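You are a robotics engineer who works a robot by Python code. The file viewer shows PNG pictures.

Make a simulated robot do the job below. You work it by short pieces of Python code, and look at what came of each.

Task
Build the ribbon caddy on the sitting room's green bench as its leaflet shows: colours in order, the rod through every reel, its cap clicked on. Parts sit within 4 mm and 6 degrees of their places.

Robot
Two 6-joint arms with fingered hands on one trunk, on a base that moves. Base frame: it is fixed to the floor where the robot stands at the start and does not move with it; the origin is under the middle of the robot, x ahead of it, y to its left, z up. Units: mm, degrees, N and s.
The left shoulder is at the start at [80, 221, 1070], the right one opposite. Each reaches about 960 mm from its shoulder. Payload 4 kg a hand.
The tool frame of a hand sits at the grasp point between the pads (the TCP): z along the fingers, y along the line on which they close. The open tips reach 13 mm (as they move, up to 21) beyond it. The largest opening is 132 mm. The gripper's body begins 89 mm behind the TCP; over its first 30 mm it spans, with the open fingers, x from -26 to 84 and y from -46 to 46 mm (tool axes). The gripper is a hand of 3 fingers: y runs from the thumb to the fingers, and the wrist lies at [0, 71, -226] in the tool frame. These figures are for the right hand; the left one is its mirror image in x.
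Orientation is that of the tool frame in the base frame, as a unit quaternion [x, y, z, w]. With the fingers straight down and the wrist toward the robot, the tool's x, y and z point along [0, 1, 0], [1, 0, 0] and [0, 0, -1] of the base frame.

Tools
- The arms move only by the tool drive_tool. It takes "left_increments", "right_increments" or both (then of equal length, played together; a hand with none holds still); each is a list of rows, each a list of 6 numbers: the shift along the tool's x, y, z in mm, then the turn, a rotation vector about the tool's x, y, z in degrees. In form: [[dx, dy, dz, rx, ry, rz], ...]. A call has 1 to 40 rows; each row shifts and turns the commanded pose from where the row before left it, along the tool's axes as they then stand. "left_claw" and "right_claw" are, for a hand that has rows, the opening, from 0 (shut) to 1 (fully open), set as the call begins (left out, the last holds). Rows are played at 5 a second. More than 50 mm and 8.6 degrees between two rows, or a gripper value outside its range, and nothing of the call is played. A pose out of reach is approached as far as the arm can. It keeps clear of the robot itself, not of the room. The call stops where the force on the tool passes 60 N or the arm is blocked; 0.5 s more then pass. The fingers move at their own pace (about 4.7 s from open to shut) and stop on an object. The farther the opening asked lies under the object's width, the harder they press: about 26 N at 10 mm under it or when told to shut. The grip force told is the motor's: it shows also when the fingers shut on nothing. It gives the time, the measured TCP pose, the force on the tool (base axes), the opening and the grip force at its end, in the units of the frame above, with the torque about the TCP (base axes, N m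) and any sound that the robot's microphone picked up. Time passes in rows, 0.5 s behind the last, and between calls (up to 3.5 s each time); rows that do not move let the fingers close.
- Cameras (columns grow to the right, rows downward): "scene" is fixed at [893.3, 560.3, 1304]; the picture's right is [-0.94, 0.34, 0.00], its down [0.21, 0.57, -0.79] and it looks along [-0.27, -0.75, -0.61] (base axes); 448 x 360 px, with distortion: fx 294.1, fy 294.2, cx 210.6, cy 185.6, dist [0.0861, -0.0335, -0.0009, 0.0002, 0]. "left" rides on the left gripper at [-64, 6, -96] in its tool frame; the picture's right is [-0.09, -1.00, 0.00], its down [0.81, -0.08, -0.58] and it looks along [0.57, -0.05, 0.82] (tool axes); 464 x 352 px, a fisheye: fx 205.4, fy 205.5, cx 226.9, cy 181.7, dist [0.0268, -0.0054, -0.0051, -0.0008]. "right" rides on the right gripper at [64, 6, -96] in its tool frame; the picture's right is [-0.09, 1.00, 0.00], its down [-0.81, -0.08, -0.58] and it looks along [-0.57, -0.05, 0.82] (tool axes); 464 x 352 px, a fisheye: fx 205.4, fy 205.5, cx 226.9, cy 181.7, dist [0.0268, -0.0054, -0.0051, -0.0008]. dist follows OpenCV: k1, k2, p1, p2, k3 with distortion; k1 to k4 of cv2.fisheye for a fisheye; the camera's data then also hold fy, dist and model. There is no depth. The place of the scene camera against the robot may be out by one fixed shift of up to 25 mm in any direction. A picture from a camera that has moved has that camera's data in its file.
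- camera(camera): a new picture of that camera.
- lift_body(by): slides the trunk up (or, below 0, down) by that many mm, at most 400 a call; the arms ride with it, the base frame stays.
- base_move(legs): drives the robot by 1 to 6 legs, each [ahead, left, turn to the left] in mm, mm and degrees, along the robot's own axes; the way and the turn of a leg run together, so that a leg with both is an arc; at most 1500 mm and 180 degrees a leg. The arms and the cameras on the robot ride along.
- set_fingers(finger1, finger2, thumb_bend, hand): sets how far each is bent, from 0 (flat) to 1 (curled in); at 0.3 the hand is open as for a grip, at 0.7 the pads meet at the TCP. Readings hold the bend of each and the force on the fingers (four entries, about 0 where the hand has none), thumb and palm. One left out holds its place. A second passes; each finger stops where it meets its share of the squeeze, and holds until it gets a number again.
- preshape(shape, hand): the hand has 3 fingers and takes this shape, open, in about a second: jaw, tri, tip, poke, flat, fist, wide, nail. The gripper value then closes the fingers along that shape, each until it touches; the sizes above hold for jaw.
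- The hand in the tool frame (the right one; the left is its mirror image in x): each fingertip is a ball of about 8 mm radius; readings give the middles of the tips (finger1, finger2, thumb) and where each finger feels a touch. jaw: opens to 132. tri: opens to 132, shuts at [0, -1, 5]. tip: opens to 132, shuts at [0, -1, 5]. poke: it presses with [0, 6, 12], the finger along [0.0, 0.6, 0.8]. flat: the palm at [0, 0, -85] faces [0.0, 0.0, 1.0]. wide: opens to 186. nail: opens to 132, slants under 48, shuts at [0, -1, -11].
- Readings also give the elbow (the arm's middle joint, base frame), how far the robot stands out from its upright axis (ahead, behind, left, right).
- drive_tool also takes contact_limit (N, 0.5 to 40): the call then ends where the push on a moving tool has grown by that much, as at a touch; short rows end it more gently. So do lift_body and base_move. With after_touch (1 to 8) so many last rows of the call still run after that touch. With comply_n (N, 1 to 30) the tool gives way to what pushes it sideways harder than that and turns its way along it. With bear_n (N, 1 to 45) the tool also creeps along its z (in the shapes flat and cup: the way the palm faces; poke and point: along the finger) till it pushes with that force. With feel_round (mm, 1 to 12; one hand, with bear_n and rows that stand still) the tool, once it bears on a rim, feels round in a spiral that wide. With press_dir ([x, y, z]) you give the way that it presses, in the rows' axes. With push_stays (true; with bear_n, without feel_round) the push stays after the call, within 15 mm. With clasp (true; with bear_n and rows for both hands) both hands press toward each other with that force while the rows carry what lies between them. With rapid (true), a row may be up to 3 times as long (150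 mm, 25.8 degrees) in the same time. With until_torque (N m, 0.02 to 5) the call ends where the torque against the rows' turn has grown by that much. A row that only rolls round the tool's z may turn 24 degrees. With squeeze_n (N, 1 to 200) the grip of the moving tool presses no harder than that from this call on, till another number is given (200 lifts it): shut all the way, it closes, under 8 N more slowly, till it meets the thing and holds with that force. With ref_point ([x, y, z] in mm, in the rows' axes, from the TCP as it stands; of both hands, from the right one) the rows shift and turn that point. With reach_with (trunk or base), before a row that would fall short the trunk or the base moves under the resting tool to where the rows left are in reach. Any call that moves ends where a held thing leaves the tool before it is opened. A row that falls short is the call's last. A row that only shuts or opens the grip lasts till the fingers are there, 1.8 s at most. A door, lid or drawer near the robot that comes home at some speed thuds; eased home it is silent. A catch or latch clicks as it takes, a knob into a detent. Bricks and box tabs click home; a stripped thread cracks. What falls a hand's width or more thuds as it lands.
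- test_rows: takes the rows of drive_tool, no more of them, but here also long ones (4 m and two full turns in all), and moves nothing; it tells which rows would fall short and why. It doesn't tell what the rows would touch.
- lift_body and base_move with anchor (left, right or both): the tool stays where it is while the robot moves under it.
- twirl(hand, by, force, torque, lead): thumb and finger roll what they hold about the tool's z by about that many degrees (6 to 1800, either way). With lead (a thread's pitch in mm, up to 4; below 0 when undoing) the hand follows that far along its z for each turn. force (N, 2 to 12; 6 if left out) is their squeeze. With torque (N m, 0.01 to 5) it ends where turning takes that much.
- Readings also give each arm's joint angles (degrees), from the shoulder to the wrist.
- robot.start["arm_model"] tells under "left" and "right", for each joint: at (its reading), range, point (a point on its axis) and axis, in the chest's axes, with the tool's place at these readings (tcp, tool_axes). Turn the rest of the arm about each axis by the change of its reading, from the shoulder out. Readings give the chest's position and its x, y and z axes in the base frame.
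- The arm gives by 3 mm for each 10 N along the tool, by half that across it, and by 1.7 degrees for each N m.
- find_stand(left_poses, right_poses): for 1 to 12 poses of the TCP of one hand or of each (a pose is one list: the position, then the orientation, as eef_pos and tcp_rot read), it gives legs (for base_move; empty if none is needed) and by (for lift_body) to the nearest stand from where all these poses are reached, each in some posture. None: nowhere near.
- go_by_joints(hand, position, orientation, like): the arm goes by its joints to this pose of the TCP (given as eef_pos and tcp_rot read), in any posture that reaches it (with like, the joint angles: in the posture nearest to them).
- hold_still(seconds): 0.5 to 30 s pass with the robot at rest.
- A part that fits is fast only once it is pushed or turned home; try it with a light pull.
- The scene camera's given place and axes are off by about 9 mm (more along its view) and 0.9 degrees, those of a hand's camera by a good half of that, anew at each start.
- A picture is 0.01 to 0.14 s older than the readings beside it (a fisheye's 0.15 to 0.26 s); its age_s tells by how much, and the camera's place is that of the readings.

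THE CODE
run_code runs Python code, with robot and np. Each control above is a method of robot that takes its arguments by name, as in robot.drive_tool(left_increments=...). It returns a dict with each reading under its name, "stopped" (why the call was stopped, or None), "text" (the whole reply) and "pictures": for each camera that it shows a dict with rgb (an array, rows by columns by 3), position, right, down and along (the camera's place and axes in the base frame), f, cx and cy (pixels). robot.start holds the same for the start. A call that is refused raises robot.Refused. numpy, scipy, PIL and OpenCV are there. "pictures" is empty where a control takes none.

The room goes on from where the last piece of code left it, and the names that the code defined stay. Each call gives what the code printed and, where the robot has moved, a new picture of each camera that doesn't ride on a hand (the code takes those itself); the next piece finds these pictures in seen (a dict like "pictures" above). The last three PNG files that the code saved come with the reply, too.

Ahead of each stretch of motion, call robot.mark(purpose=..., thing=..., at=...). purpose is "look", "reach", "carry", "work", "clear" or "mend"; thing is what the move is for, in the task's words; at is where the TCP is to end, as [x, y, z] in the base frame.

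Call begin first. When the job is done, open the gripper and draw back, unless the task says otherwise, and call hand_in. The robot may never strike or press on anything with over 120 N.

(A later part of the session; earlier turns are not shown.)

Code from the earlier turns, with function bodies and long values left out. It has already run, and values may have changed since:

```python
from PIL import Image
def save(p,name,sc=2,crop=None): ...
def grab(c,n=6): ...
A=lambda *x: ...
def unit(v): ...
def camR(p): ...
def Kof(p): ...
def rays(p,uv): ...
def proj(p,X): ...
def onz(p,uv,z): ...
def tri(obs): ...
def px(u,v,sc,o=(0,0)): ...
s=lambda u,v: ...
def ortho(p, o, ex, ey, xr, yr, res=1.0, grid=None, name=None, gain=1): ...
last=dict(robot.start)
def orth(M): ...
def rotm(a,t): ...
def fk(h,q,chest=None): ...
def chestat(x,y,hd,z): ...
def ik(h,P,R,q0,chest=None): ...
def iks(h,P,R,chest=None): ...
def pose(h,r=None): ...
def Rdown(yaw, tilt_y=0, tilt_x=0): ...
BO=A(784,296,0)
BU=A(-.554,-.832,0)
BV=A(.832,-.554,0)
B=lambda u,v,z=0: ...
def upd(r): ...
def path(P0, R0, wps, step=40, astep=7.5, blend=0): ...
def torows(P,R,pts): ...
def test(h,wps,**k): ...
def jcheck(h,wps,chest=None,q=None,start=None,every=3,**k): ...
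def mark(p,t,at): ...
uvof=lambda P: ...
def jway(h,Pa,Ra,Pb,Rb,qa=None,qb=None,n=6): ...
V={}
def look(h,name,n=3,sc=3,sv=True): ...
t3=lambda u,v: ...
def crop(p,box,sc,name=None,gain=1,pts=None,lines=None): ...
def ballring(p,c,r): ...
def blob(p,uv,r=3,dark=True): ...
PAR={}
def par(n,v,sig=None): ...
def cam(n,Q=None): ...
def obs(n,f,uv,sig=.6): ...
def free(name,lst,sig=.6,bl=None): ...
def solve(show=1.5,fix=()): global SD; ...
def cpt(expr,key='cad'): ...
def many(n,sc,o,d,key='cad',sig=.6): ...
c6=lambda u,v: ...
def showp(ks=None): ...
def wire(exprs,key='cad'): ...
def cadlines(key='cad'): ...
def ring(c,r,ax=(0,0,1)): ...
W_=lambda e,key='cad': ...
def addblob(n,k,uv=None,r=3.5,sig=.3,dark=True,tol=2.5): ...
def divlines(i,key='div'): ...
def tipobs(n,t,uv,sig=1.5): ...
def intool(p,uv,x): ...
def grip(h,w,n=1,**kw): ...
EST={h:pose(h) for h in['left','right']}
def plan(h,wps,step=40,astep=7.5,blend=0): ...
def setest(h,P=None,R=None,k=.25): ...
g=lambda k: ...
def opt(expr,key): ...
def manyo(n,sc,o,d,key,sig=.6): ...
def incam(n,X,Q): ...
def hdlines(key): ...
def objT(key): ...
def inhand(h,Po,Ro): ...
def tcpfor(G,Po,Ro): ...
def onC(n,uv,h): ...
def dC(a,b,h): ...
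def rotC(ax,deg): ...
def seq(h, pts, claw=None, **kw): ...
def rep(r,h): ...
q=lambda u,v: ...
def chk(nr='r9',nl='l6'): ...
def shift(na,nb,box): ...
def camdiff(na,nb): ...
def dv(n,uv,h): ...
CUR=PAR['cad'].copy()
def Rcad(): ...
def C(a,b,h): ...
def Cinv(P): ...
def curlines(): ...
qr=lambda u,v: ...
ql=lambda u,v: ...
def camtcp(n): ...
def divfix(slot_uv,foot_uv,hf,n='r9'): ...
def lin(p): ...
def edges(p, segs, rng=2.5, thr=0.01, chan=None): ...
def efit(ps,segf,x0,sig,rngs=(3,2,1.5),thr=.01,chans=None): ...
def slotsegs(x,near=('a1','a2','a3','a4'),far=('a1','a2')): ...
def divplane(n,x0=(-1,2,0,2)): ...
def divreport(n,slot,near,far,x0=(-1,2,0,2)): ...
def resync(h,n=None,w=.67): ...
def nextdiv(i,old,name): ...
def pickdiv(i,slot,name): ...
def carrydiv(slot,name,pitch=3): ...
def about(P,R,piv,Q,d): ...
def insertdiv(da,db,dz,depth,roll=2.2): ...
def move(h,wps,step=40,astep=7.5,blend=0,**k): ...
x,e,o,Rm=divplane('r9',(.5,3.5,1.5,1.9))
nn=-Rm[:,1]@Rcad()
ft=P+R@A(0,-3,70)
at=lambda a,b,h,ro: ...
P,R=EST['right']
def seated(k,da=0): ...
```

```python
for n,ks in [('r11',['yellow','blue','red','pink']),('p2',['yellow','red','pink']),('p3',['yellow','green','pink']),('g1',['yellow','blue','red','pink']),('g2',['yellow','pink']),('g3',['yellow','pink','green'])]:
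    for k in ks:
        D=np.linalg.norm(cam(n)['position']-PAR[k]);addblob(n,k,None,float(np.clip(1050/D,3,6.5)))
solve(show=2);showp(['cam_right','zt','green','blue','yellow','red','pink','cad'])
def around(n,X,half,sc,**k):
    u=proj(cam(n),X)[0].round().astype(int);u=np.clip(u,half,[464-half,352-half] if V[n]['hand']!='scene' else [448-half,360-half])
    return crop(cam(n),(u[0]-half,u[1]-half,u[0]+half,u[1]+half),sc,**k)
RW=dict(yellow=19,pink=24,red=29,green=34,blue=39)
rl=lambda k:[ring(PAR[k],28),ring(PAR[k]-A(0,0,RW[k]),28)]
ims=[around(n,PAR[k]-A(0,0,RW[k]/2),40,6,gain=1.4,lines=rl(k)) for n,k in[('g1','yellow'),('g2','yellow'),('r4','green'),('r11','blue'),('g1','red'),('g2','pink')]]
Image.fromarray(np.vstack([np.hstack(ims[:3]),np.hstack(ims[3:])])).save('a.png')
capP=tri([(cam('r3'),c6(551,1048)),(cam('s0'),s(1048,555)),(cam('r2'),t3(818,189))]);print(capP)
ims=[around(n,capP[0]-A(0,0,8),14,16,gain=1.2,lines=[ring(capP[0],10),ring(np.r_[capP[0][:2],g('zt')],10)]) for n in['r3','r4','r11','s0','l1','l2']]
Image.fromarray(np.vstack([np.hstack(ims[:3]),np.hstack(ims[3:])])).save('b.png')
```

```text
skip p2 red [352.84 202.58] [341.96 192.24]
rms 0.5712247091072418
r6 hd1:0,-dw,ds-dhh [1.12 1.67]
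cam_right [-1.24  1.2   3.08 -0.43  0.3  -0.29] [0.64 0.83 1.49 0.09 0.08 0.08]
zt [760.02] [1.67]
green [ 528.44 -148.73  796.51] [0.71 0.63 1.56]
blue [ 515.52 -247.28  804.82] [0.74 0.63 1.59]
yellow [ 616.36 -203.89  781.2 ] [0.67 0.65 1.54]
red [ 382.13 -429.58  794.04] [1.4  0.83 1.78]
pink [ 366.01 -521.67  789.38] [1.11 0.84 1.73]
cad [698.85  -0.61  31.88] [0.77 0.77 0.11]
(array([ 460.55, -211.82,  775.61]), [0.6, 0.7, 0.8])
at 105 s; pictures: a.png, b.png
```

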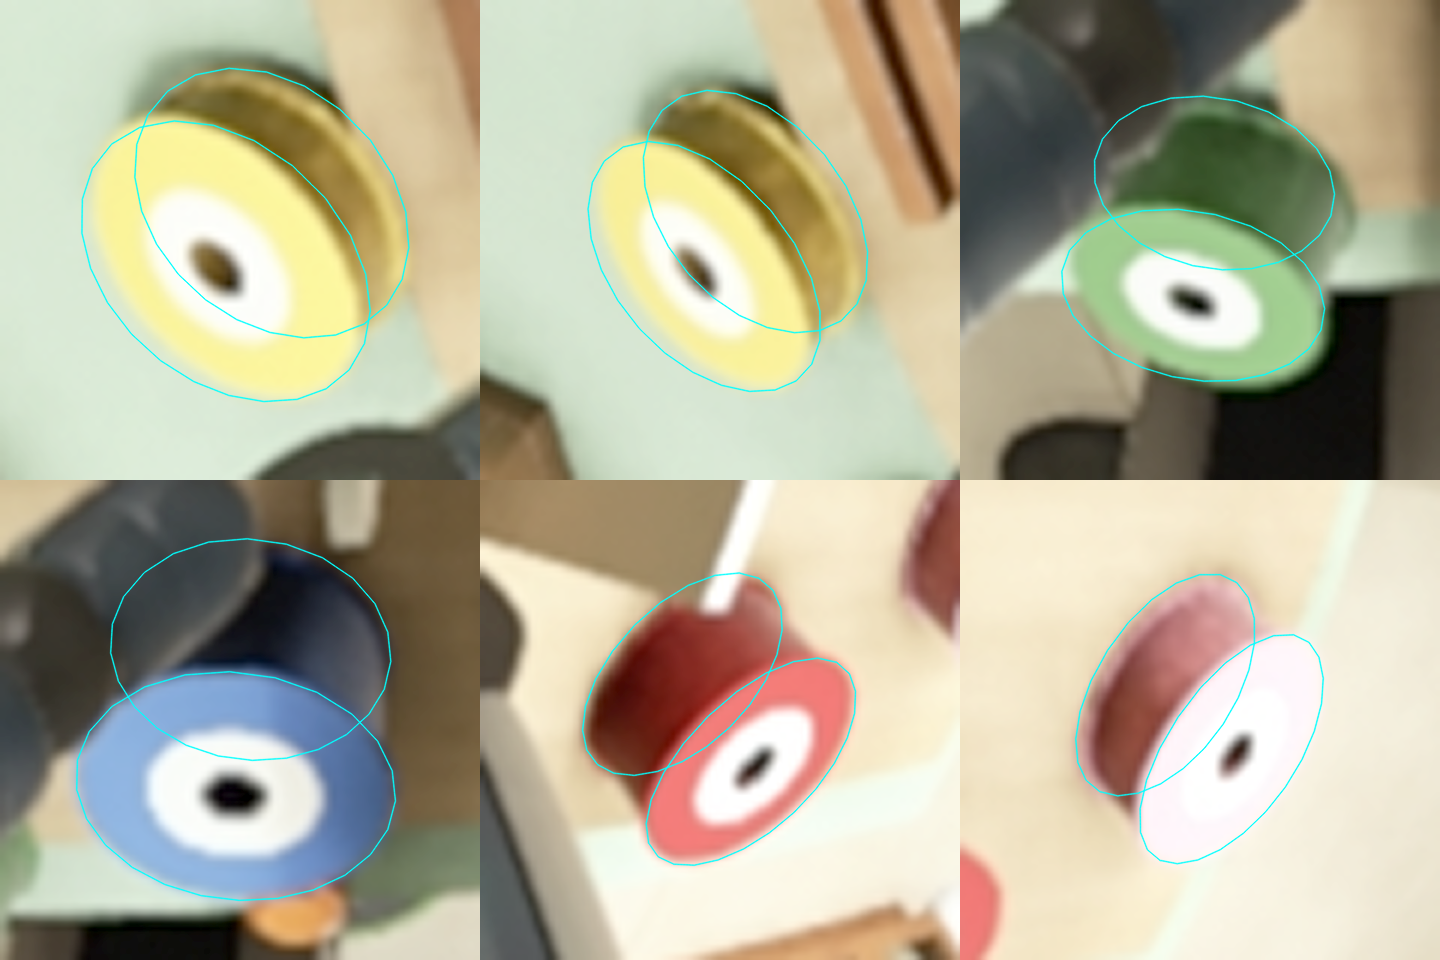

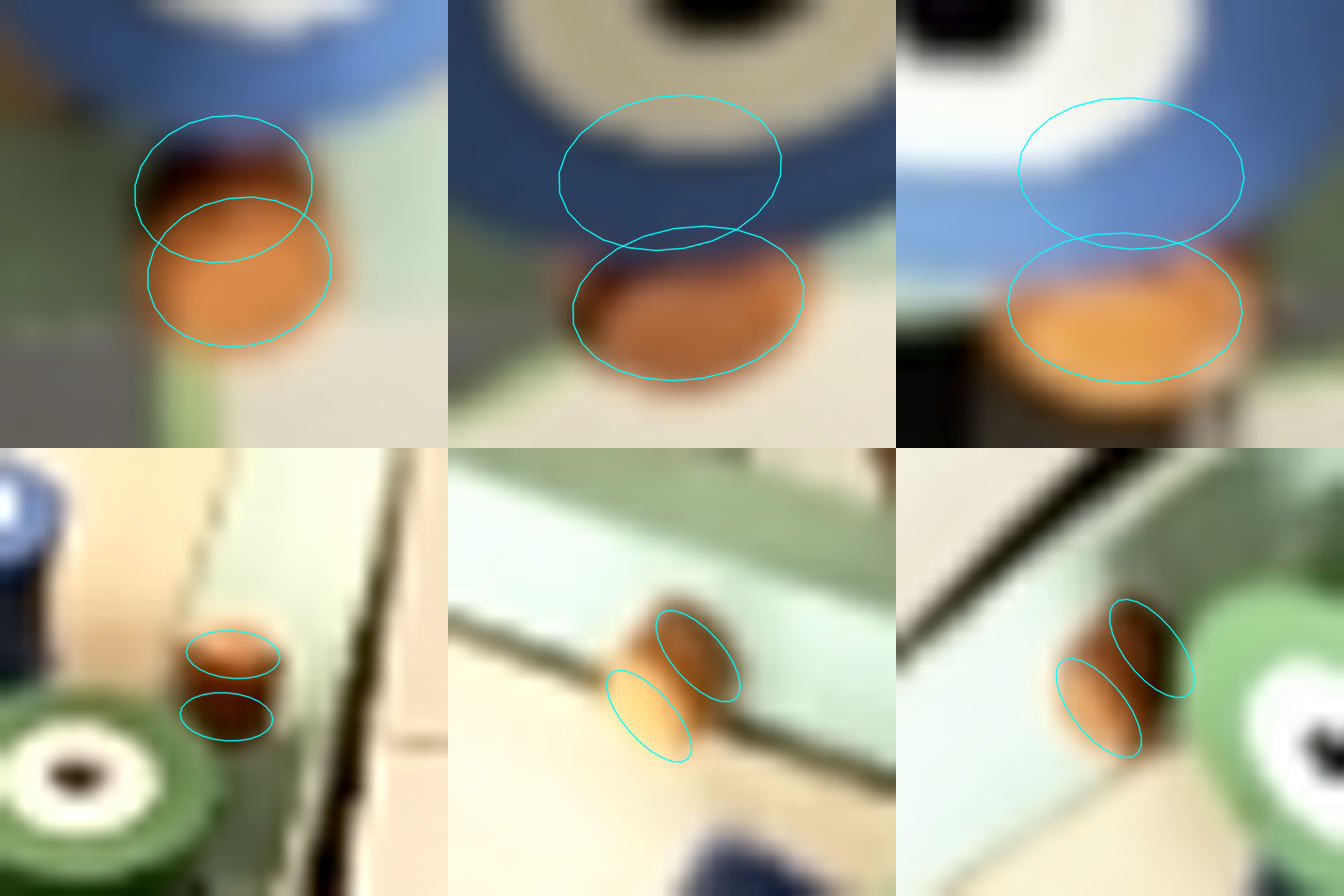

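```python
for n,pts in [('r3',[((1107,450),22),((1168,572),23),((270,690),11)]),('r6',[((830,440),22),((1001,545),23),((377,652),11)])]:
    print(n,[intool(cam(n),t3(*uv),x) for uv,x in pts])
ZT=762.
def handpts(w,h='right'):
    I=lambda a,b,c:A([np.interp(w,[2.5,33.6,132],[a[i],b[i],c[i]]) for i in range(2)])
    ft=I((7.4,5),(23.8,5),(74,5));dip=I((24.5,-12),(38,-14.4),(75,-17));pip=I((39,-42),(48,-45),(66,-49));mcp=A(34,-95)
    tt=I((-8.5,3.5),(-26,4.5),(-74.5,3.6));ip=I((-38,-42),(-47,-44),(-63,-47));tm=A(-34,-95)
    S=[]
    def cap(a,b,ra,rb,n):
        for t in np.linspace(0,1,n): S.append(np.r_[A(a)*(1-t)+A(b)*t,ra*(1-t)+rb*t])
    for x in(12,-12):
        cap([x,*ft],[x,*dip],7.5,9.5,7);cap([x,*dip],[x,*pip],9.5,11,8);cap([x,*pip],[x,*mcp],11,12,9)
    cap([0,*tt],[0,*ip],8,12,14);cap([0,*ip],[0,*tm],12,12,9)
    for x in(-20,0,20):
        for y in np.linspace(-38,38,7): cap([x,y,-93],[x,y,-130],8,8,4)
    for x in(40,58,76):
        for y in(-14,6,26): cap([x,y,-97],[x,y,-125],8,8,3)
    cap([0,5,-148],[0,71,-226],40,58,6)
    S=A(S)
    if h=='left': S[:,0]*=-1
    return S
def sd_prism(a,b,h,a0,t,w0,w1,h0,h1):
    b=np.abs(b);n=unit([h1-h0,w0-w1]);d2=np.maximum.reduce([b-w0,h-h1,(b-w0)*n[0]+(h-h0)*n[1]]);d1=np.abs(a-a0)-t
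    return np.where((d1>0)&(d2>0),np.hypot(d1,d2),np.maximum(d1,d2))
def sd_cyl(X,c,r,ztop):
    d1=np.hypot(X[:,0]-c[0],X[:,1]-c[1])-r;d2=X[:,2]-ztop;return np.where((d1>0)&(d2>0),np.hypot(d1,d2),np.maximum(d1,d2))
def sd_box(X,u,v,zt_):
    q=np.c_[(X-BO)@BU,(X-BO)@BV];d=np.c_[np.maximum(u[0]-q[:,0],q[:,0]-u[1]),np.maximum(v[0]-q[:,1],q[:,1]-v[1]),X[:,2]-zt_]
    return np.where((d>0).any(1),np.linalg.norm(np.clip(d,0,None),axis=1),d.max(1))
ONT={'yellow','green','blue','red','pink','cap'}
CAP=A(460.5,-211.8,ZT)
def clear(P,R,w,h='right',skip=()):
    S=handpts(w,h);X=P+S[:,:3]@R.T;r=S[:,3];c=Cinv(X);a,b,hh=c.T;D={}
    D['table']=sd_box(X,(0,990),(-5,520),ZT);D['mat']=sd_box(X,(540,955),(30,335),ZT+3.3)
    D['stands']=sd_box(X,(560,755),(143,192),ZT+16);D['rod']=sd_box(X,(545,800),(215,250),ZT+40)
    for k in['a1','a2','a3','a4']: D[k]=sd_prism(a,b,hh,g(k),2,39.4,14,30,86.5)
    for s_ in(1,-1): D['wall%d'%s_]=sd_prism(a,b,hh,s_*93.3,6,43.3,13.7,30.4,87);D['pin%d'%s_]=sd_cyl(X,C(s_*93.3,0,0),3,g('zt')+99.5)
    D['base']=sd_prism(a,b,hh,0,99.3,43.3,43.2,30,30.4)
    for k in ONT: D[k]=sd_cyl(X,CAP,11,ZT+21) if k=='cap' else sd_cyl(X,PAR[k],28,PAR[k][2])
    q=(X-BO)@BV;u=(X-BO)@BU;D['leaflet']=np.maximum(np.maximum((312-q)*.88+(X[:,2]-ZT)*.47,X[:,2]-1040),np.maximum(75-u,u-515))
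    return sorted([(round(float((v-r).min()),1),k,int((v-r).argmin())) for k,v in D.items() if k not in skip])
BAY=dict(red=(-87.3+g('a1')-2)/2,yellow=(g('a1')+g('a2'))/2,blue=(g('a2')+g('a3'))/2,pink=(g('a3')+g('a4'))/2,green=(g('a4')+2+87.3)/2);print(BAY)
RC=A(0,-.5,4.5)
def placepose(k,th,dz,roll=0):
    R=rotC((1,0,0),roll)@Rdown(CUR[2]-90,90-th);return C(BAY[k],0,43.8+dz)-R@RC,R
for k in RW:
    for th in(20,25,30,35,40,45):
        o=[]
        for roll in(0,-10,-20):
            for dz in range(0,60):
                c=clear(*placepose(k,th,dz,roll),55,skip=(k,))
                if c[0][0]>0: break
            o.append((dz,c[0][1:]))
        print(k,th,o)
```

```text
r3 [array([ 22.  ,  68.56, -19.3 ]), array([ 23.  ,  57.31, -49.78]), array([ 11.  , -53.33, -47.6 ])]
r6 [array([ 22.  ,  22.96, -15.4 ]), array([ 23.  ,  36.68, -44.91]), array([ 11.  , -40.17, -43.27])]
{'red': np.float64(-71.71894397006844), 'yellow': np.float64(-41.10006111750969), 'blue': np.float64(-5.12438816027889), 'pink': np.float64(33.28275989084394), 'green': np.float64(69.02603090368157)}
yellow 20 [(18, ('a1', 25)), (13, ('a1', 50)), (22, ('a1', 50))]
yellow 25 [(19, ('a1', 25)), (12, ('a1', 50)), (21, ('a1', 50))]
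yellow 30 [(19, ('a1', 24)), (10, ('a1', 50)), (19, ('a1', 50))]
yellow 35 [(21, ('a1', 24)), (12, ('a1', 24)), (18, ('a1', 50))]
yellow 40 [(22, ('a1', 24)), (13, ('a1', 24)), (16, ('a1', 50))]
yellow 45 [(22, ('a1', 24)), (13, ('a1', 24)), (14, ('a1', 50))]
pink 20 [(41, ('pin-1', 182)), (41, ('pin-1', 182)), (41, ('pin-1', 182))]
pink 25 [(31, ('pin-1', 182)), (31, ('pin-1', 182)), (30, ('pin-1', 182))]
pink 30 [(20, ('pin-1', 182)), (21, ('a1', 79)), (20, ('a1', 83))]
pink 35 [(16, ('a3', 25)), (14, ('a1', 79)), (14, ('a3', 51))]
pink 40 [(16, ('a3', 24)), (8, ('a3', 25)), (12, ('a3', 51))]
pink 45 [(18, ('a3', 24)), (9, ('a3', 24)), (9, ('a3', 51))]
red 20 [(17, ('wall-1', 27)), (14, ('wall-1', 51)), (23, ('wall-1', 51))]
red 25 [(18, ('wall-1', 26)), (12, ('wall-1', 51)), (21, ('wall-1', 51))]
red 30 [(18, ('wall-1', 26)), (10, ('wall-1', 51)), (19, ('wall-1', 51))]
red 35 [(18, ('wall-1', 25)), (10, ('wall-1', 26)), (16, ('wall-1', 51))]
red 40 [(18, ('wall-1', 25)), (10, ('wall-1', 25)), (14, ('wall-1', 51))]
red 45 [(18, ('wall-1', 25)), (11, ('wall-1', 25)), (11, ('wall-1', 52))]
green 20 [(40, ('pin-1', 182)), (40, ('pin-1', 182)), (42, ('a2', 79))]
green 25 [(28, ('a2', 79)), (31, ('a2', 79)), (33, ('a2', 79))]
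green 30 [(20, ('a2', 79)), (22, ('a2', 79)), (22, ('a2', 83))]
green 35 [(11, ('a2', 79)), (13, ('a2', 79)), (13, ('a2', 83))]
green 40 [(7, ('a4', 26)), (1, ('base', 48)), (7, ('base', 48))]
green 45 [(7, ('a4', 26)), (1, ('base', 48)), (7, ('base', 48))]
blue 20 [(45, ('pin-1', 83)), (45, ('pin-1', 83)), (41, ('pin-1', 83))]
blue 25 [(39, ('pin-1', 83)), (38, ('pin-1', 83)), (34, ('pin-1', 87))]
blue 30 [(32, ('pin-1', 83)), (31, ('pin-1', 83)), (29, ('pin-1', 87))]
blue 35 [(25, ('pin-1', 83)), (24, ('pin-1', 83)), (23, ('pin-1', 87))]
blue 40 [(17, ('pin-1', 83)), (16, ('pin-1', 83)), (15, ('pin-1', 87))]
blue 45 [(9, ('pin-1', 83)), (7, ('pin-1', 87)), (7, ('base', 48))]
at 105 s; pictures: none, as the robot has not moved
```

```python
TH=dict(yellow=22,pink=32,red=30,green=38,blue=43);DZ=dict(yellow=15,pink=20,red=13,green=9,blue=13)
def gh(k): return max(RW[k]/2,8.3+12*np.sin(np.radians(TH[k])))
def pickpose(k,yaw):
    R=Rdown(yaw,-TH[k]);return PAR[k]+A(0,0,gh(k)-RW[k])-R@RC,R
for k in RW:
    print(k,'place',[q.round() for q in iks('right',*placepose(k,TH[k],DZ[k],-10)) if q[5]<0],[q.round() for q in iks('right',*placepose(k,TH[k],100,-10)) if q[5]<0])
    for yaw in range(-60,181,20):
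        P,R=pickpose(k,yaw);c=[x for x in clear(P,R,76,skip=(k,))][:2]
        q,e=ik('right',P,R,[0,20,0,80,-20 if yaw<150 else 0,-60,-np.clip(yaw+40,-160,160)])
        print('   ',yaw,q.round() if e<1 else None,c)
```

```text
yellow place [array([-13.,   4.,   0.,  73.,  67., -86.,  -6.])] [array([-13.,   1.,   0.,  91.,  67., -92.,   8.])]
    -60 None [(0.5, 'table', 0), (6.2, 'mat', 24)]
    -40 None [(0.5, 'table', 0), (12.8, 'mat', 24)]
    -20 None [(0.5, 'table', 0), (14.4, 'green', 56)]
    0 None [(0.5, 'table', 0), (3.5, 'mat', 48)]
    20 [ -27.   21.    0.   62.  -35. -112.  -23.] [(0.5, 'table', 0), (2.1, 'mat', 48)]
    40 [ -27.   14.    0.   72.  -42. -102.  -41.] [(0.5, 'table', 0), (2.1, 'mat', 48)]
    60 [-26.   8.   0.  80. -45. -88. -58.] [(-2.4, 'stands', 48), (0.5, 'table', 0)]
    80 [-22.   3.   0.  86. -42. -73. -75.] [(-0.7, 'stands', 50), (0.5, 'table', 0)]
    100 [-17.   1.   0.  89. -33. -58. -98.] [(0.5, 'table', 0), (2.1, 'mat', 48)]
    120 [ -12.    0.    0.   90.  -14.  -47. -127.] [(0.5, 'table', 0), (6.5, 'mat', 48)]
    140 [  -6.    3.    0.   87.   10.  -46. -162.] [(0.5, 'table', 0), (10.5, 'green', 9)]
    160 None [(0.5, 'table', 0), (3.3, 'mat', 0)]
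    180 None [(-2.8, 'mat', 0), (0.5, 'table', 0)]
pink place [array([-23.,  12.,   0.,  70.,  60., -80.,  10.])] [array([-23.,  10.,   0.,  86.,  59., -87.,  22.])]
    -60 None [(0.5, 'mat', 0), (3.8, 'table', 0)]
    -40 [  18.   33.    0.   41.  -34. -111.   -0.] [(0.5, 'mat', 0), (3.8, 'table', 0)]
    -20 [  17.   21.    0.   60.  -44. -105.  -20.] [(0.5, 'mat', 0), (3.8, 'table', 0)]
    0 [ 18.  13.   0.  72. -49. -92. -37.] [(0.5, 'mat', 0), (3.8, 'table', 0)]
    20 [ 21.   6.   0.  81. -49. -75. -54.] [(0.5, 'mat', 0), (3.8, 'table', 0)]
    40 [ 27.   1.   0.  86. -42. -57. -75.] [(0.5, 'mat', 0), (1.3, 'red', 10)]
    60 [  35.    1.    0.   87.  -23.  -43. -105.] [(-3.4, 'red', 8), (0.5, 'mat', 0)]
    80 [  41.    3.    0.   84.    8.  -38. -146.] [(0.5, 'mat', 0), (3.8, 'table', 0)]
    100 None [(0.5, 'mat', 0), (3.8, 'table', 0)]
    120 None [(0.5, 'mat', 0), (3.8, 'table', 0)]
    140 None [(0.5, 'mat', 0), (3.8, 'table', 0)]
    160 None [(0.5, 'mat', 0), (3.8, 'table', 0)]
    180 None [(0.5, 'mat', 0), (3.8, 'table', 0)]
red place [array([-11.,   0.,   0.,  82.,  61., -90.,   3.])] [array([-11.,  -1.,   0.,  98.,  61., -97.,  16.])]
    -60 None [(0.3, 'mat', 0), (3.6, 'table', 0)]
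    -40 None [(0.3, 'mat', 0), (3.6, 'table', 0)]
    -20 [   9.   12.    0.   74.  -40. -114.  -18.] [(0.3, 'mat', 0), (3.6, 'table', 0)]
    0 [   9.    4.    0.   84.  -47. -102.  -34.] [(0.3, 'mat', 0), (3.6, 'table', 0)]
    20 [ 11.  -3.   0.  91. -48. -86. -50.] [(0.3, 'mat', 0), (3.6, 'table', 0)]
    40 [ 17.  -8.   0.  96. -45. -67. -68.] [(0.3, 'mat', 0), (3.6, 'table', 0)]
    60 [ 25. -10.   0.  99. -31. -49. -94.] [(0.3, 'mat', 0), (3.6, 'table', 0)]
    80 [  33.   -9.    0.   97.   -4.  -40. -133.] [(0.3, 'mat', 0), (3.6, 'table', 0)]
    100 [  39.   -5.    0.   93.   24.  -45. -171.] [(0.4, 'mat', 0), (3.6, 'table', 0)]
    120 None [(3.6, 'table', 0), (3.7, 'mat', 0)]
    140 None [(3.6, 'table', 0), (4.5, 'mat', 0)]
    160 None [(1.6, 'mat', 0), (3.6, 'table', 0)]
    180 None [(0.3, 'mat', 0), (3.6, 'table', 0)]
green place [array([-27.,  18.,   0.,  63.,  56., -77.,  16.])] [array([-27.,  16.,   0.,  81.,  54., -86.,  30.])]
    -60 None [(-7.4, 'wall-1', 174), (2.2, 'table', 0)]
    -40 None [(-13.0, 'wall-1', 180), (-8.3, 'pin-1', 178)]
    -20 None [(-0.9, 'wall-1', 180), (2.2, 'table', 0)]
    0 None [(2.2, 'table', 0), (26.7, 'yellow', 24)]
    20 None [(2.2, 'table', 0), (20.0, 'mat', 48)]
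    40 [ -41.   -4.    0.   90.  -50. -105.  -22.] [(2.2, 'table', 0), (9.4, 'mat', 48)]
    60 [-39. -12.   0.  98. -53. -87. -36.] [(2.2, 'table', 0), (6.5, 'mat', 48)]
    80 [-31. -19.   0. 103. -51. -64. -52.] [(2.2, 'table', 0), (6.5, 'mat', 48)]
    100 [-19. -21.   0. 105. -37. -41. -80.] [(2.2, 'table', 0), (5.2, 'blue', 58)]
    120 [  -6.  -19.    0.  103.    5.  -31. -135.] [(4.2, 'table', 0), (5.6, 'blue', 60)]
    140 None [(5.0, 'table', 0), (16.5, 'blue', 63)]
    160 None [(-0.1, 'blue', 173), (2.9, 'table', 0)]
    180 None [(-0.1, 'blue', 176), (2.2, 'table', 0)]
blue place [array([-22.,   9.,   0.,  79.,  51., -86.,  23.])] [array([-22.,   8.,   0.,  94.,  51., -95.,  34.])]
    -60 None [(4.0, 'mat', 0), (5.2, 'stands', 5)]
    -40 None [(1.7, 'cap', 48), (4.0, 'mat', 0)]
    -20 None [(2.6, 'cap', 50), (3.2, 'green', 173)]
    0 None [(3.2, 'green', 176), (4.0, 'mat', 0)]
    20 [ -28.    1.    0.   83.  -51. -108.  -14.] [(4.0, 'mat', 0), (7.3, 'table', 0)]
    40 [-27.  -8.   0.  92. -56. -91. -27.] [(2.0, 'green', 11), (4.0, 'mat', 0)]
    60 [-20. -15.   0.  99. -56. -68. -42.] [(0.3, 'green', 9), (4.0, 'mat', 0)]
    80 [ -8. -19.   0. 102. -46. -43. -65.] [(4.0, 'mat', 0), (7.3, 'table', 0)]
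    100 [   6.  -18.    0.  101.   -5.  -27. -119.] [(4.0, 'mat', 0), (7.3, 'table', 0)]
    120 [  15.  -13.    0.   97.   38.  -38. -172.] [(-4.1, 'cap', 4), (4.0, 'mat', 0)]
    140 None [(-2.9, 'cap', 3), (4.0, 'mat', 0)]
    160 None [(4.0, 'mat', 0), (5.2, 'cap', 24)]
    180 None [(4.0, 'mat', 0), (7.3, 'table', 0)]
at 105 s; pictures: none, as the robot has not moved
```

```python
def qof(h,P,R,q0=None):
    c=[q for q in iks(h,P,R) if q[5]<0]
    return min(c,key=lambda q:np.abs(q-A(last[h+'_joint angles'] if q0 is None else q0)).sum())
def pathclear(h,wps,w,skip=(),held=None,start=None,**k):
    P,R=start or EST[h];o=[];oh='left' if h=='right' else 'right';Po,Ro=pose(oh);So=handpts(last[oh+'_grip_width'],oh);Xo=Po+So[:,:3]@Ro.T;S=handpts(w,h)
    for p,r_ in path(P,R,wps,**k):
        c=clear(p,r_,w,h,skip)[0];X=p+S[:,:3]@r_.T
        d=(np.linalg.norm(X[:,None]-Xo[None],axis=2)-S[:,3][:,None]-So[:,3][None]).min()
        o.append('%s:%d%s|%d'%(Cinv(p).round().astype(int),c[0],c[1],d))
    print(' '.join(o))
Pk,Rk=pickpose('green',55);Pa=Pk+A(0,0,55)
P,R=EST['right'];P1=P+A(0,0,25)
wps=jway('right',P,R,Pk+A(0,0,110),Rk,qb=qof('right',Pk+A(0,0,110),Rk),n=8)+[(Pa,Rk)]
pathclear('right',wps,80,blend=40);test('right',wps,blend=40);
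```

```text
[-64  -9 139]:33pin-1|144 [-73 -21 137]:31a2|145 [-82 -32 134]:26a2|146 [-90 -43 134]:23a1|147 [-97 -52 135]:23a1|147 [-103  -61  138]:28a1|147 [-109  -71  140]:33a1|149 [-114  -78  143]:34wall-1|151 [-117  -84  147]:34wall-1|151 [-120  -89  151]:35wall-1|152 [-123  -94  155]:35wall-1|155 [-125  -97  158]:37wall-1|157 [-126  -99  161]:39wall-1|159 [-128 -100  164]:44wall-1|161 [-129 -101  167]:49wall-1|164 [-130  -99  168]:55wall-1|167 [-132  -97  168]:61wall-1|169 [-133  -95  169]:69wall-1|172 [-135  -91  168]:73pin-1|175 [-139  -87  166]:73pin-1|178 [-143  -82  164]:76wall-1|181 [-148  -78  161]:80wall-1|184 [-154  -72  158]:83wall-1|188 [-162  -67  154]:76wall-1|191 [-170  -61  150]:69wall-1|194 [-180  -55  146]:65wall-1|198 [-192  -49  142]:64pin-1|201 [-205  -43  139]:68pin-1|205 [-218  -37  135]:77pin-1|209 [-226  -33  116]:63green|217 [-226  -33   78]:29green|234
31 rows: every row is in reach
right fingertips at the last pose, as now bent (base frame): [[530.0, -131.0, 827.0], [545.0, -142.0, 842.0], [519.0, -161.0, 836.0]]
at 105 s; pictures: scene
```

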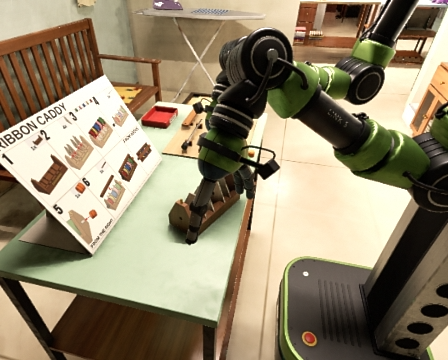

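```python
mark('reach','green reel',Pk)
wps[-1]=(Pk+A(0,0,42),Rk)
r=move('right',wps,blend=40,astep=8.3,claw=78/132,wait=1)
look('right','k_green',n=4,sv=False);resync('right','k_green')
def showreel(n,k,name='a.png'):
    p=cam(n);crop(p,(60,30,400,290),4,name,1.2,lines=rl(k)+[ballring(p,camtcp(n)+p['R']@t,7) for t in p['tips']]+curlines()[:4])
showreel('k_green','green');print(r['right_fingertips'])
```

```text
right stop: - t 111.3 P [ 524.9 -148.9  826.7] F [-0.6, 0.5, 0.2] T [0.0, 0.0, 0.03] w 76.8 ff [0.0, 0.1, 0.1, 0.0, 0.0, 0.0] q [-40.1, -12.1, 0.0, 104.7, -53.1, -96.3, -37.7]
    off [-1.56 -2.16  1.64] [-0.29 -0.11 -0.05]
[[11.3, 47.1, 4.9], [-11.8, 46.0, 4.6], [0.4, -48.1, 3.7]]
at 111 s; pictures: scene, a.png
```

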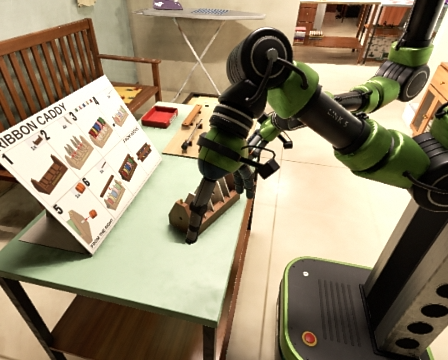

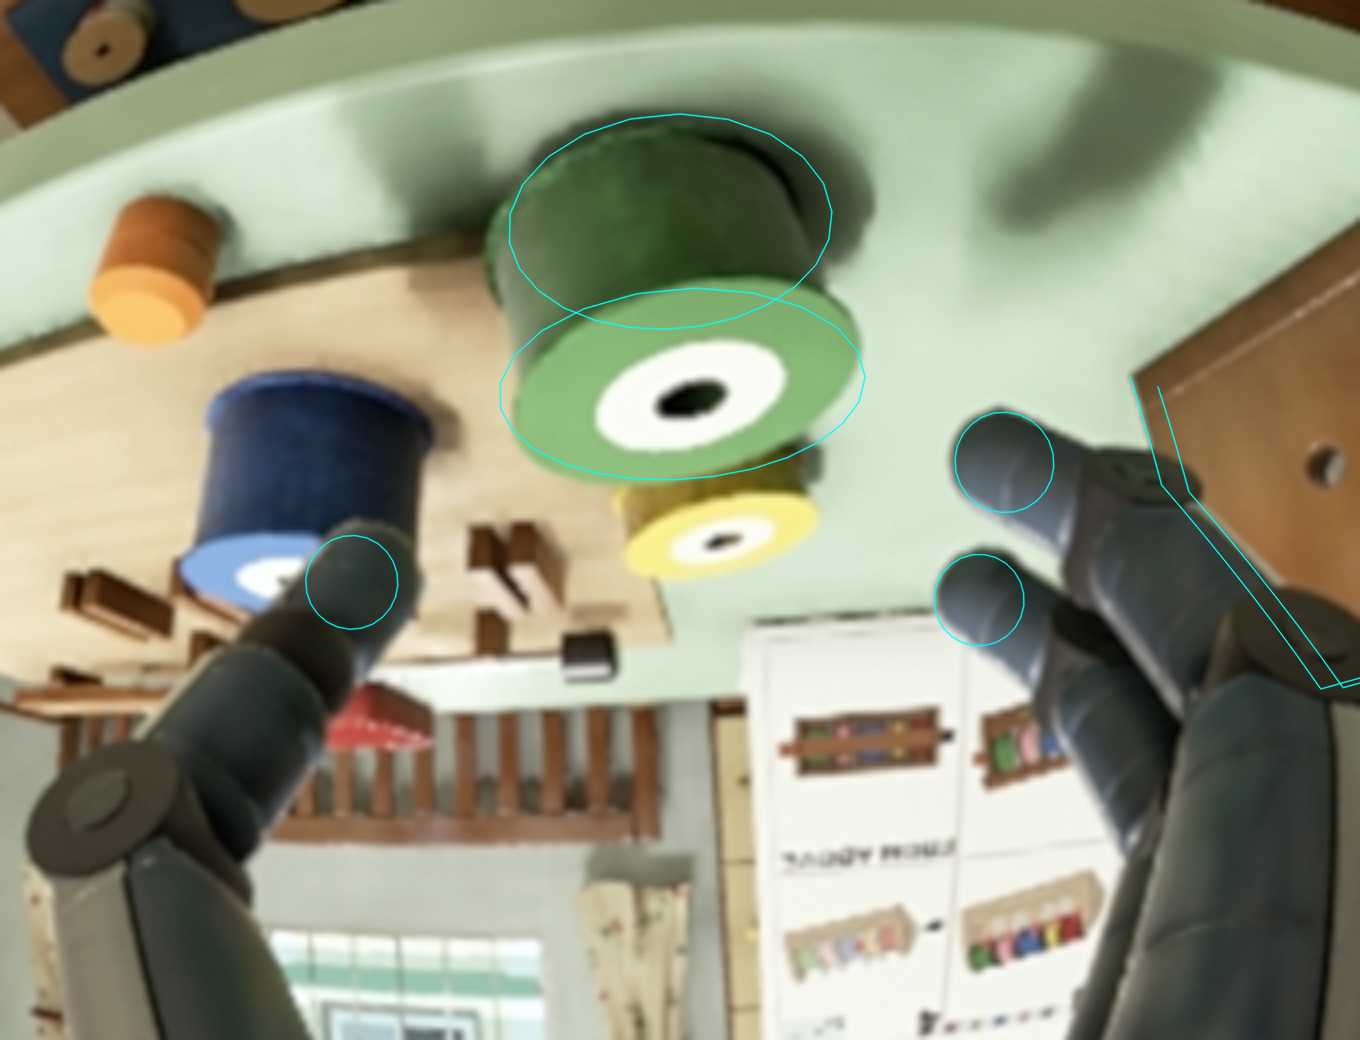

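```python
q4=lambda u,v:px(u,v,4,(60,30))
obs('k_green','green',q4(691,398),.4);obs('k_green','yellow',q4(722,541),.4)
solve(show=2);showp(['cam_right','zt','green','blue','yellow','red','pink','cad','Hh'])
def frame(n):
    n=unit(n);e1=unit(np.cross(n,[.3,.9,.2]));return e1,np.cross(n,e1),n
def circsegs(c,n,r,a0=0,a1=360,N=36,sg=0):
    e1,e2,n=frame(n);S=[]
    for t in np.radians(np.linspace(a0,a1,N,endpoint=False)):
        d=np.cos(t)*e1+np.sin(t)*e2;tg=np.cross(n,d);S.append((c+r*d,c+r*d+tg*.1,1,-d,sg))
    return S
def gam(p): return np.asarray(p['rgb'],np.float32)/255
def fitface(ns,c0,n0,chanf,sig=(3,3,3,8,8,.5,1),r0=(27.8,13.5),rngs=(5,3,2,1.5),thr=.03,mask=None):
    e1,e2,n0=frame(n0)
    nn=lambda x:unit(n0+np.radians(x[3])*e1+np.radians(x[4])*e2)
    f=lambda x:circsegs(A(c0)+x[:3],nn(x),x[5],N=48)+circsegs(A(c0)+x[:3],nn(x),x[6],N=24)
    ps=[cam(n) for n in ns];x,e,E=efit(ps,[f]*len(ps),[0,0,0,0,0,*r0],sig,rngs,thr,[chanf(p) for p in ps])
    return A(c0)+x[:3],nn(x),x[5:],e
Bch=lambda p:gam(p)[...,2].copy()
FACE={}
for k,ns,n0 in [('green',['k_green','r4','r5','r3'],(.07,.1,1)),('yellow',['k_green','g1','g2','r3','r11'],(0,0,1)),('blue',['r3','r11'],(0,0,1)),('red',['r4','r5','g1'],(0,0,1))]:
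    FACE[k]=fitface(ns,PAR[k],n0,Bch);print(k,FACE[k],np.degrees(np.arccos(FACE[k][1][2])))
def rl(k):
    c,n=FACE[k][:2] if k in FACE else (PAR[k],A(0,0,1));return [ring(c,27.8,n),ring(c,13.5,n),ring(c-n*RW[k],27.8,n)]
crop(cam('k_green'),(75,50,290,190),7,'a.png',1.4,lines=rl('green')+rl('yellow')+rl('blue'));
```

```text
rms 0.5680576587227842
r4 tip [2.01 0.84]
r6 hd1:0,-dw,ds-dhh [1.13 1.67]
cam_right [-1.72  1.33  3.3  -0.4   0.3  -0.28] [0.41 0.8  0.86 0.08 0.07 0.07]
zt [759.77] [1.19]
green [ 528.65 -148.25  796.24] [0.44 0.39 0.99]
blue [ 515.69 -246.82  804.57] [0.53 0.44 1.11]
yellow [ 616.57 -203.42  780.93] [0.41 0.43 1.05]
red [ 382.19 -429.16  793.81] [1.33 0.7  1.31]
pink [ 366.06 -521.26  789.19] [1.02 0.73 1.24]
cad [699.13  -0.18  31.86] [0.55 0.57 0.11]
Hh [43.84] [0.65]
green (array([ 528.72, -148.43,  796.38]), array([0.11, 0.14, 0.98]), array([28.05, 15.16]), np.float64(0.292150915539139)) 10.415196911362422
yellow (array([ 617.26, -203.53,  780.29]), array([0.08, 0.13, 0.99]), array([27.8 , 15.02]), np.float64(0.2926733536062785)) 8.640423111072522
blue (array([ 516.03, -247.02,  805.18]), array([ 0.01, -0.03,  1.  ]), array([27.6 , 15.22]), np.float64(0.2816382115774507)) 1.767469620934499
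red (array([ 383.52, -428.58,  794.07]), array([0.01, 0.01, 1.  ]), array([27.5 , 15.39]), np.float64(0.24371269328261996)) 0.7105953654112546
at 111 s; pictures: a.png
```

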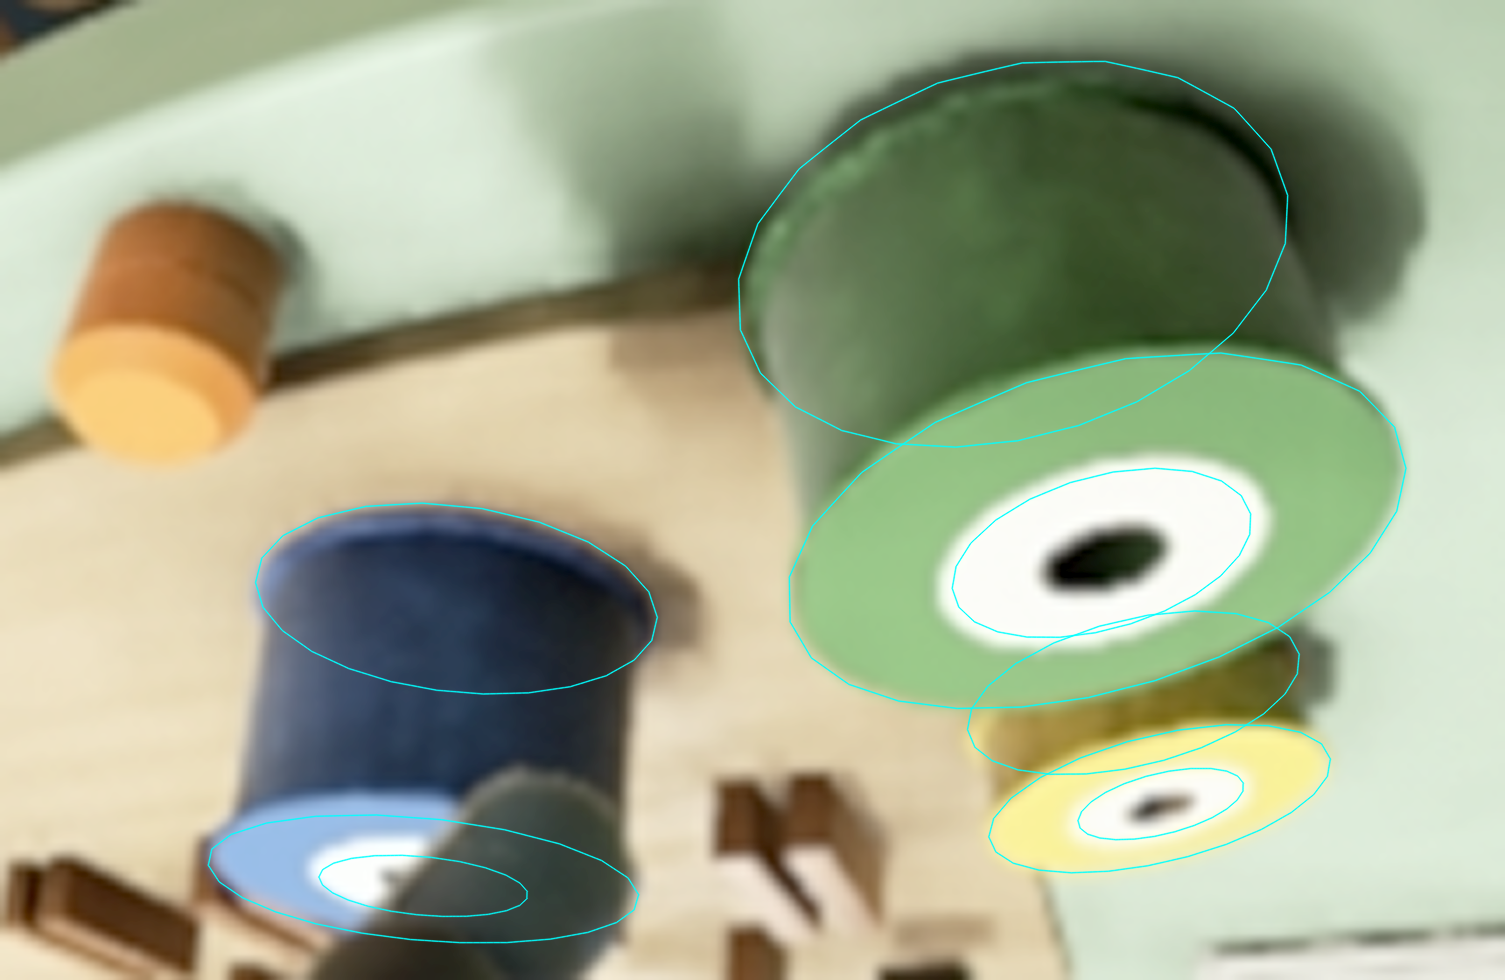

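```python
ZT=760.;RW=dict(yellow=17,pink=22,red=26.5,green=32,blue=37)
import inspect
def clear(P,R,w,h='right',skip=()):
    S=handpts(w,h);X=P+S[:,:3]@R.T;r=S[:,3];c=Cinv(X);a,b,hh=c.T;D={}
    D['table']=sd_box(X,(0,990),(-5,520),ZT);D['mat']=sd_box(X,(537,955),(30,335),ZT+8)
    D['stands']=sd_box(X,(563,755),(143,192),ZT+21);D['rod']=sd_box(X,(545,800),(215,250),ZT+42)
    for k in['a1','a2','a3','a4']: D[k]=sd_prism(a,b,hh,g(k),2,39.4,14,30,86.5)
    for s_ in(1,-1): D['wall%d'%s_]=sd_prism(a,b,hh,s_*93.3,6,43.3,13.7,30.4,87);D['pin%d'%s_]=sd_cyl(X,C(s_*93.3,0,0),3,g('zt')+99.5)
    D['base']=sd_prism(a,b,hh,0,99.3,43.3,43.2,30,30.4)
    for k in ONT: D[k]=sd_cyl(X,CAP,11,ZT+23) if k=='cap' else sd_cyl(X,PAR[k],28,PAR[k][2]+3)
    q=(X-BO)@BV;u=(X-BO)@BU;D['leaflet']=np.maximum(np.maximum((312-q)*.88+(X[:,2]-ZT)*.47,X[:,2]-1040),np.maximum(75-u,u-515))
    return sorted([(round(float((v-r).min()),1),k,int((v-r).argmin())) for k,v in D.items() if k not in skip])
def align(a,b):
    a=unit(a);b=unit(b);v=np.cross(a,b);s_=np.linalg.norm(v)
    return np.eye(3) if s_<1e-9 else rotm(v,np.arctan2(s_,a@b))
def pickpose(k,yaw,hg=None):
    c,n=FACE[k][:2];R=align((0,0,1),n)@Rdown(yaw,-TH[k]);return c+n*((hg or gh(k))-RW[k])-R@RC,R
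Pk,Rk=pickpose('green',55,17.3);print(clear(Pk,Rk,78,skip=('green',))[:3],clear(Pk,Rk,54,skip=('green',))[:3])
r=move('right',[(Pk+A(0,0,14)+dC(1,1,0),Rk),(Pk+A(0,0,.5),Rk)],step=10,astep=3.5,claw=68/132)
r=grip('right',0,1,squeeze_n=12)
look('right','g_green',n=4,sv=False);showreel('g_green','green')
```

```text
[(-1.6, 'table', 0), (14.8, 'mat', 48), (24.3, 'blue', 48)] [(0.6, 'table', 0), (12.5, 'mat', 48), (32.3, 'blue', 48)]
right stop: - t 112.8 P [ 528.7 -147.8  787.2] F [0.7, -1.1, 5.1] T [0.13, -0.11, -0.05] w 66.6 ff [4.2, 0.0, 0.1, 0.0, 0.0, 0.0] q [-43.8, -7.0, 0.0, 91.4, -59.2, -99.2, -35.0]
    {'right_touch': [[15.6, 41.7, 14.6], None, None]}
    off [3.21 0.22 1.35] [ 0.32 -0.14 -0.08]
right stop: - t 114.3 P [ 528.1 -146.2  785.9] F [0.56, 0.86, 3.38] T [0.05, -0.03, -0.02] w 50.2 ff [7.2, 6.0, 0.0, 0.0, 11.5, 0.0] q [-43.7, -6.9, 0.0, 91.2, -59.1, -99.1, -34.9]
    {'right_touch': [[11.8, 29.8, 8.8], [-11.0, 28.3, 4.2], [-1.1, -26.7, 3.9]]}
[[12.1, 34.6, 5.0], [-10.8, 34.1, 4.5], [0.3, -32.3, 2.9]] [0.54, 0.54, 0.55]
at 114 s; pictures: scene, a.png
```

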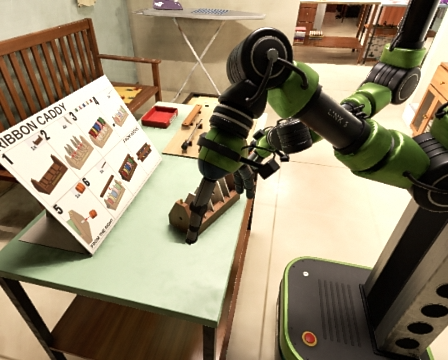

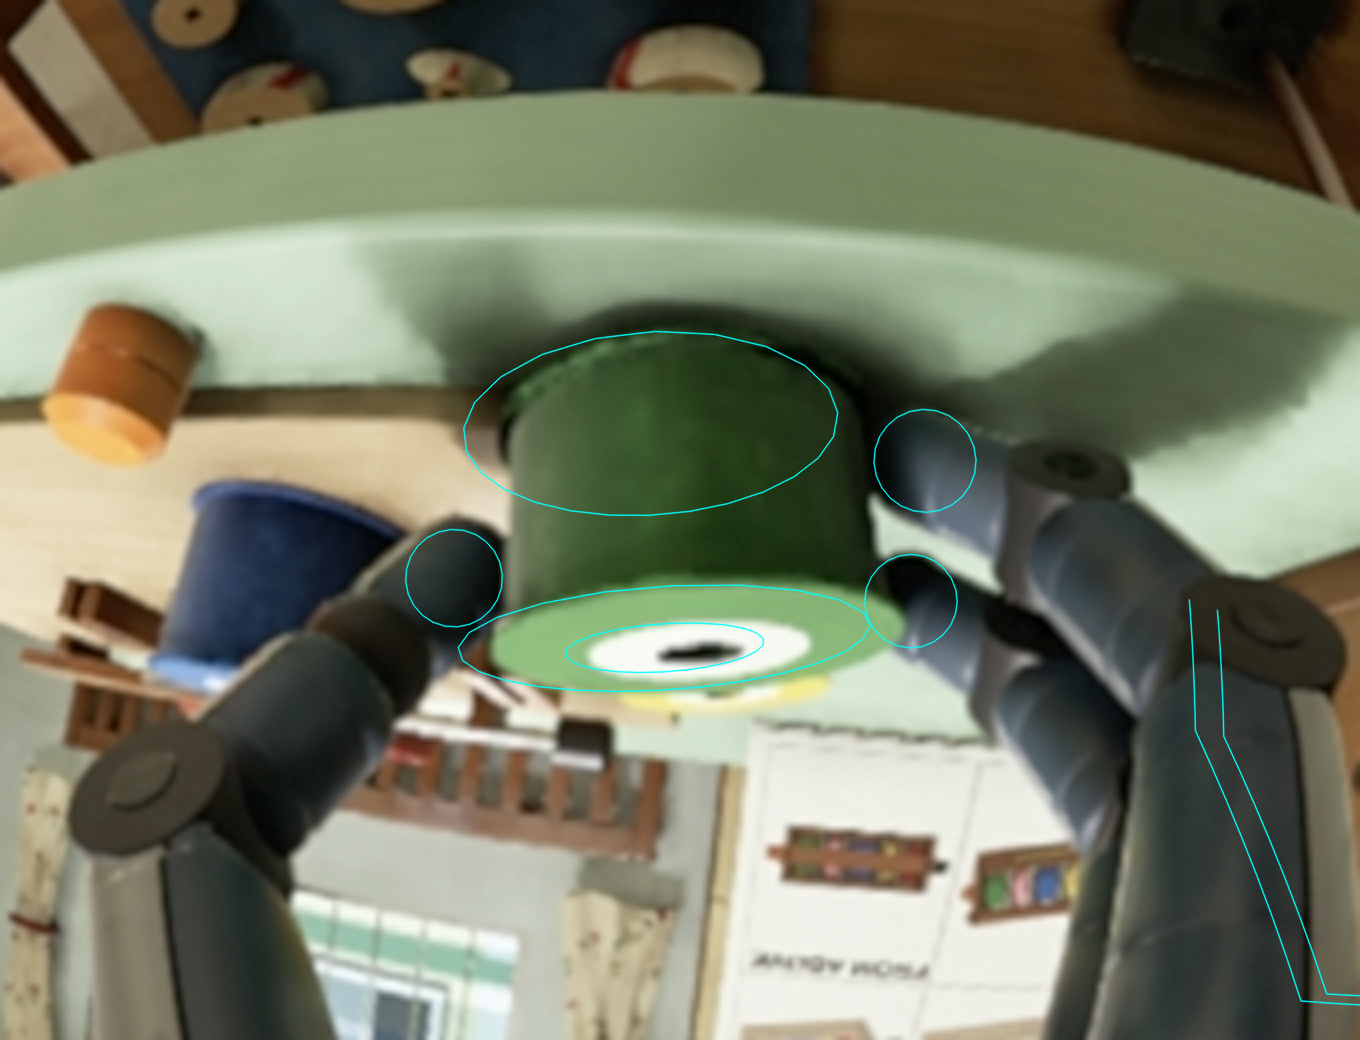

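```python
print('table by touch',A(528.7,-147.8,787.2)+Rk@A(15.6,41.7,14.6))
def carryreel(k,lift=110,dzh=78,go=True):
    ONT.discard(k);P,R=EST['right'];Pb,Rb=placepose(k,TH[k],dzh+32,-10);Pc,_=placepose(k,TH[k],dzh,-10)
    P1=P+A(0,0,lift)
    wps=[(P1,R)]+jway('right',P1,R,Pb,Rb,qb=qof('right',Pb,Rb),n=6)+[(Pc,Rb)]
    # keep the arc low and flat
    z0,z1=P1[2],Pb[2];n=len(wps)-2
    wps=[wps[0]]+[((P1+(Pb-P1)*(i+1)/n)*.5+p*.5,r_) for i,(p,r_) in enumerate(wps[1:-1])]+[wps[-1]]
    if not go: pathclear('right',wps,52,blend=40);test('right',wps,blend=40);return
    mark('carry',k+' reel',placepose(k,TH[k],DZ[k],-10)[0])
    r=move('right',wps,step=32,blend=40,wait=1)
    look('right','h_'+k,n=5,sv=False);resync('right','h_'+k);save(V['h_'+k],'a.png',3)
carryreel('green',go=False)
```

```text
table by touch [ 547.13 -115.28  758.95]
[-227  -34   65]:37blue|204 [-227  -34  104]:63blue|202 [-220  -33  128]:81pin-1|186 [-204  -31  130]:70pin-1|180 [-185  -28  124]:53pin-1|176 [-166  -26  120]:35pin-1|173 [-149  -23  117]:20pin-1|170 [-131  -20  114]:12pin-1|169 [-114  -17  113]:16pin-1|168 [-97 -14 113]:16wall-1|167 [-81 -12 114]:-1wall-1|168 [-66 -10 115]:-10pin-1|159 [-51  -8 117]:-1pin-1|145 [-37  -6 119]:-2a1|134 [-23  -5 122]:3a2|126 [ -9  -3 126]:6a2|120 [  4  -2 130]:17a2|111 [ 17  -2 134]:18a3|104 [ 29  -1 139]:25a3|100 [ 40  -1 144]:34a4|101 [ 52   0 150]:42a4|102 [ 63   0 154]:52a4|92 [ 65   0 125]:26a4|99
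23 rows: every row is in reach
right fingertips at the last pose, as now bent (base frame): [[785.0, 15.0, 896.0], [774.0, 5.0, 877.0], [744.0, 65.0, 876.0]]
at 114 s; pictures: scene
```

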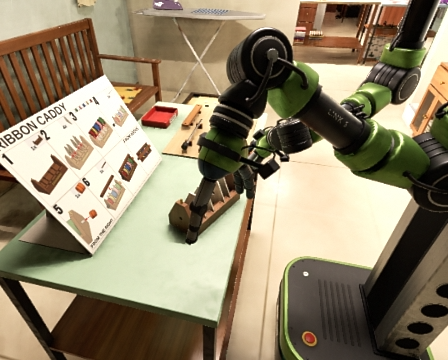

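```python
def pathmin(h,wps,w,skip=(),first=0,**k):
    P,R=EST[h];oh='left' if h=='right' else 'right';Po,Ro=pose(oh);So=handpts(last[oh+'_grip_width'],oh);Xo=Po+So[:,:3]@Ro.T;S=handpts(w,h);o=[];dd=[]
    for p,r_ in path(P,R,wps,**k)[first:]:
        o.append(clear(p,r_,w,h,skip)[0][:2]);X=p+S[:,:3]@r_.T;dd.append((np.linalg.norm(X[:,None]-Xo[None],axis=2)-S[:,3][:,None]-So[:,3][None]).min())
    print('clearance',[int(x[0]) for x in o],min(o),'other hand',int(min(dd)));return min(min(o)[0],min(dd))
def carryreel(k,lift=100,dzh=78):
    ONT.discard(k);P,R=EST['right'];Pb,Rb=placepose(k,TH[k],dzh+32,-10);Pc,_=placepose(k,TH[k],dzh,-10)
    P1=P+A(0,0,lift);mid=jway('right',P1,R,Pb,Rb,qb=qof('right',Pb,Rb),n=6);wps=[(P1,R)]
    for i,(p,r_) in enumerate(mid):
        t=(i+1)/6;p=(P1+(Pb-P1)*t)*.5+p*.5;p[2]=P1[2]+(Pb[2]-P1[2])*t+28*np.sin(np.pi*t**.8);wps.append((p,r_))
    wps.append((Pc,Rb))
    assert pathmin('right',wps,52,first=1,step=32,blend=40)>15
    mark('carry',k+' reel',placepose(k,TH[k],DZ[k],-10)[0])
    r=move('right',wps,step=32,blend=40,wait=1)
    look('right','h_'+k,n=5,sv=False);resync('right','h_'+k);save(V['h_'+k],'a.png',3)
carryreel('green');look('left','l8',n=4,sv=False);crop(cam('l8'),(100,150,220,270),8,'c.png',1.4);
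```

```text
clearance [53, 75, 76, 66, 56, 53, 56, 61, 47, 37, 34, 37, 45, 47, 46, 50, 47, 48, 50, 51, 51, 26] (26.4, 'a4') other hand 91
right stop: - t 119.5 P [755.5  37.  885.8] F [0.8, 0.5, -1.1] T [0.02, 0.0, 0.03] w 50.6 ff [5.5, 6.2, 0.0, 0.0, 11.6, 0.0] q [-27.1, 15.3, 0.0, 79.1, 53.8, -84.2, 27.9]
    {'right_touch': [[9.8, 28.4, 6.2], [-11.4, 28.6, 4.0], [-1.2, -26.2, 3.9]]}
    off [-1.52  1.7   1.42] [-0.19  0.02  0.01]
at 119 s; pictures: scene, a.png, c.png
```

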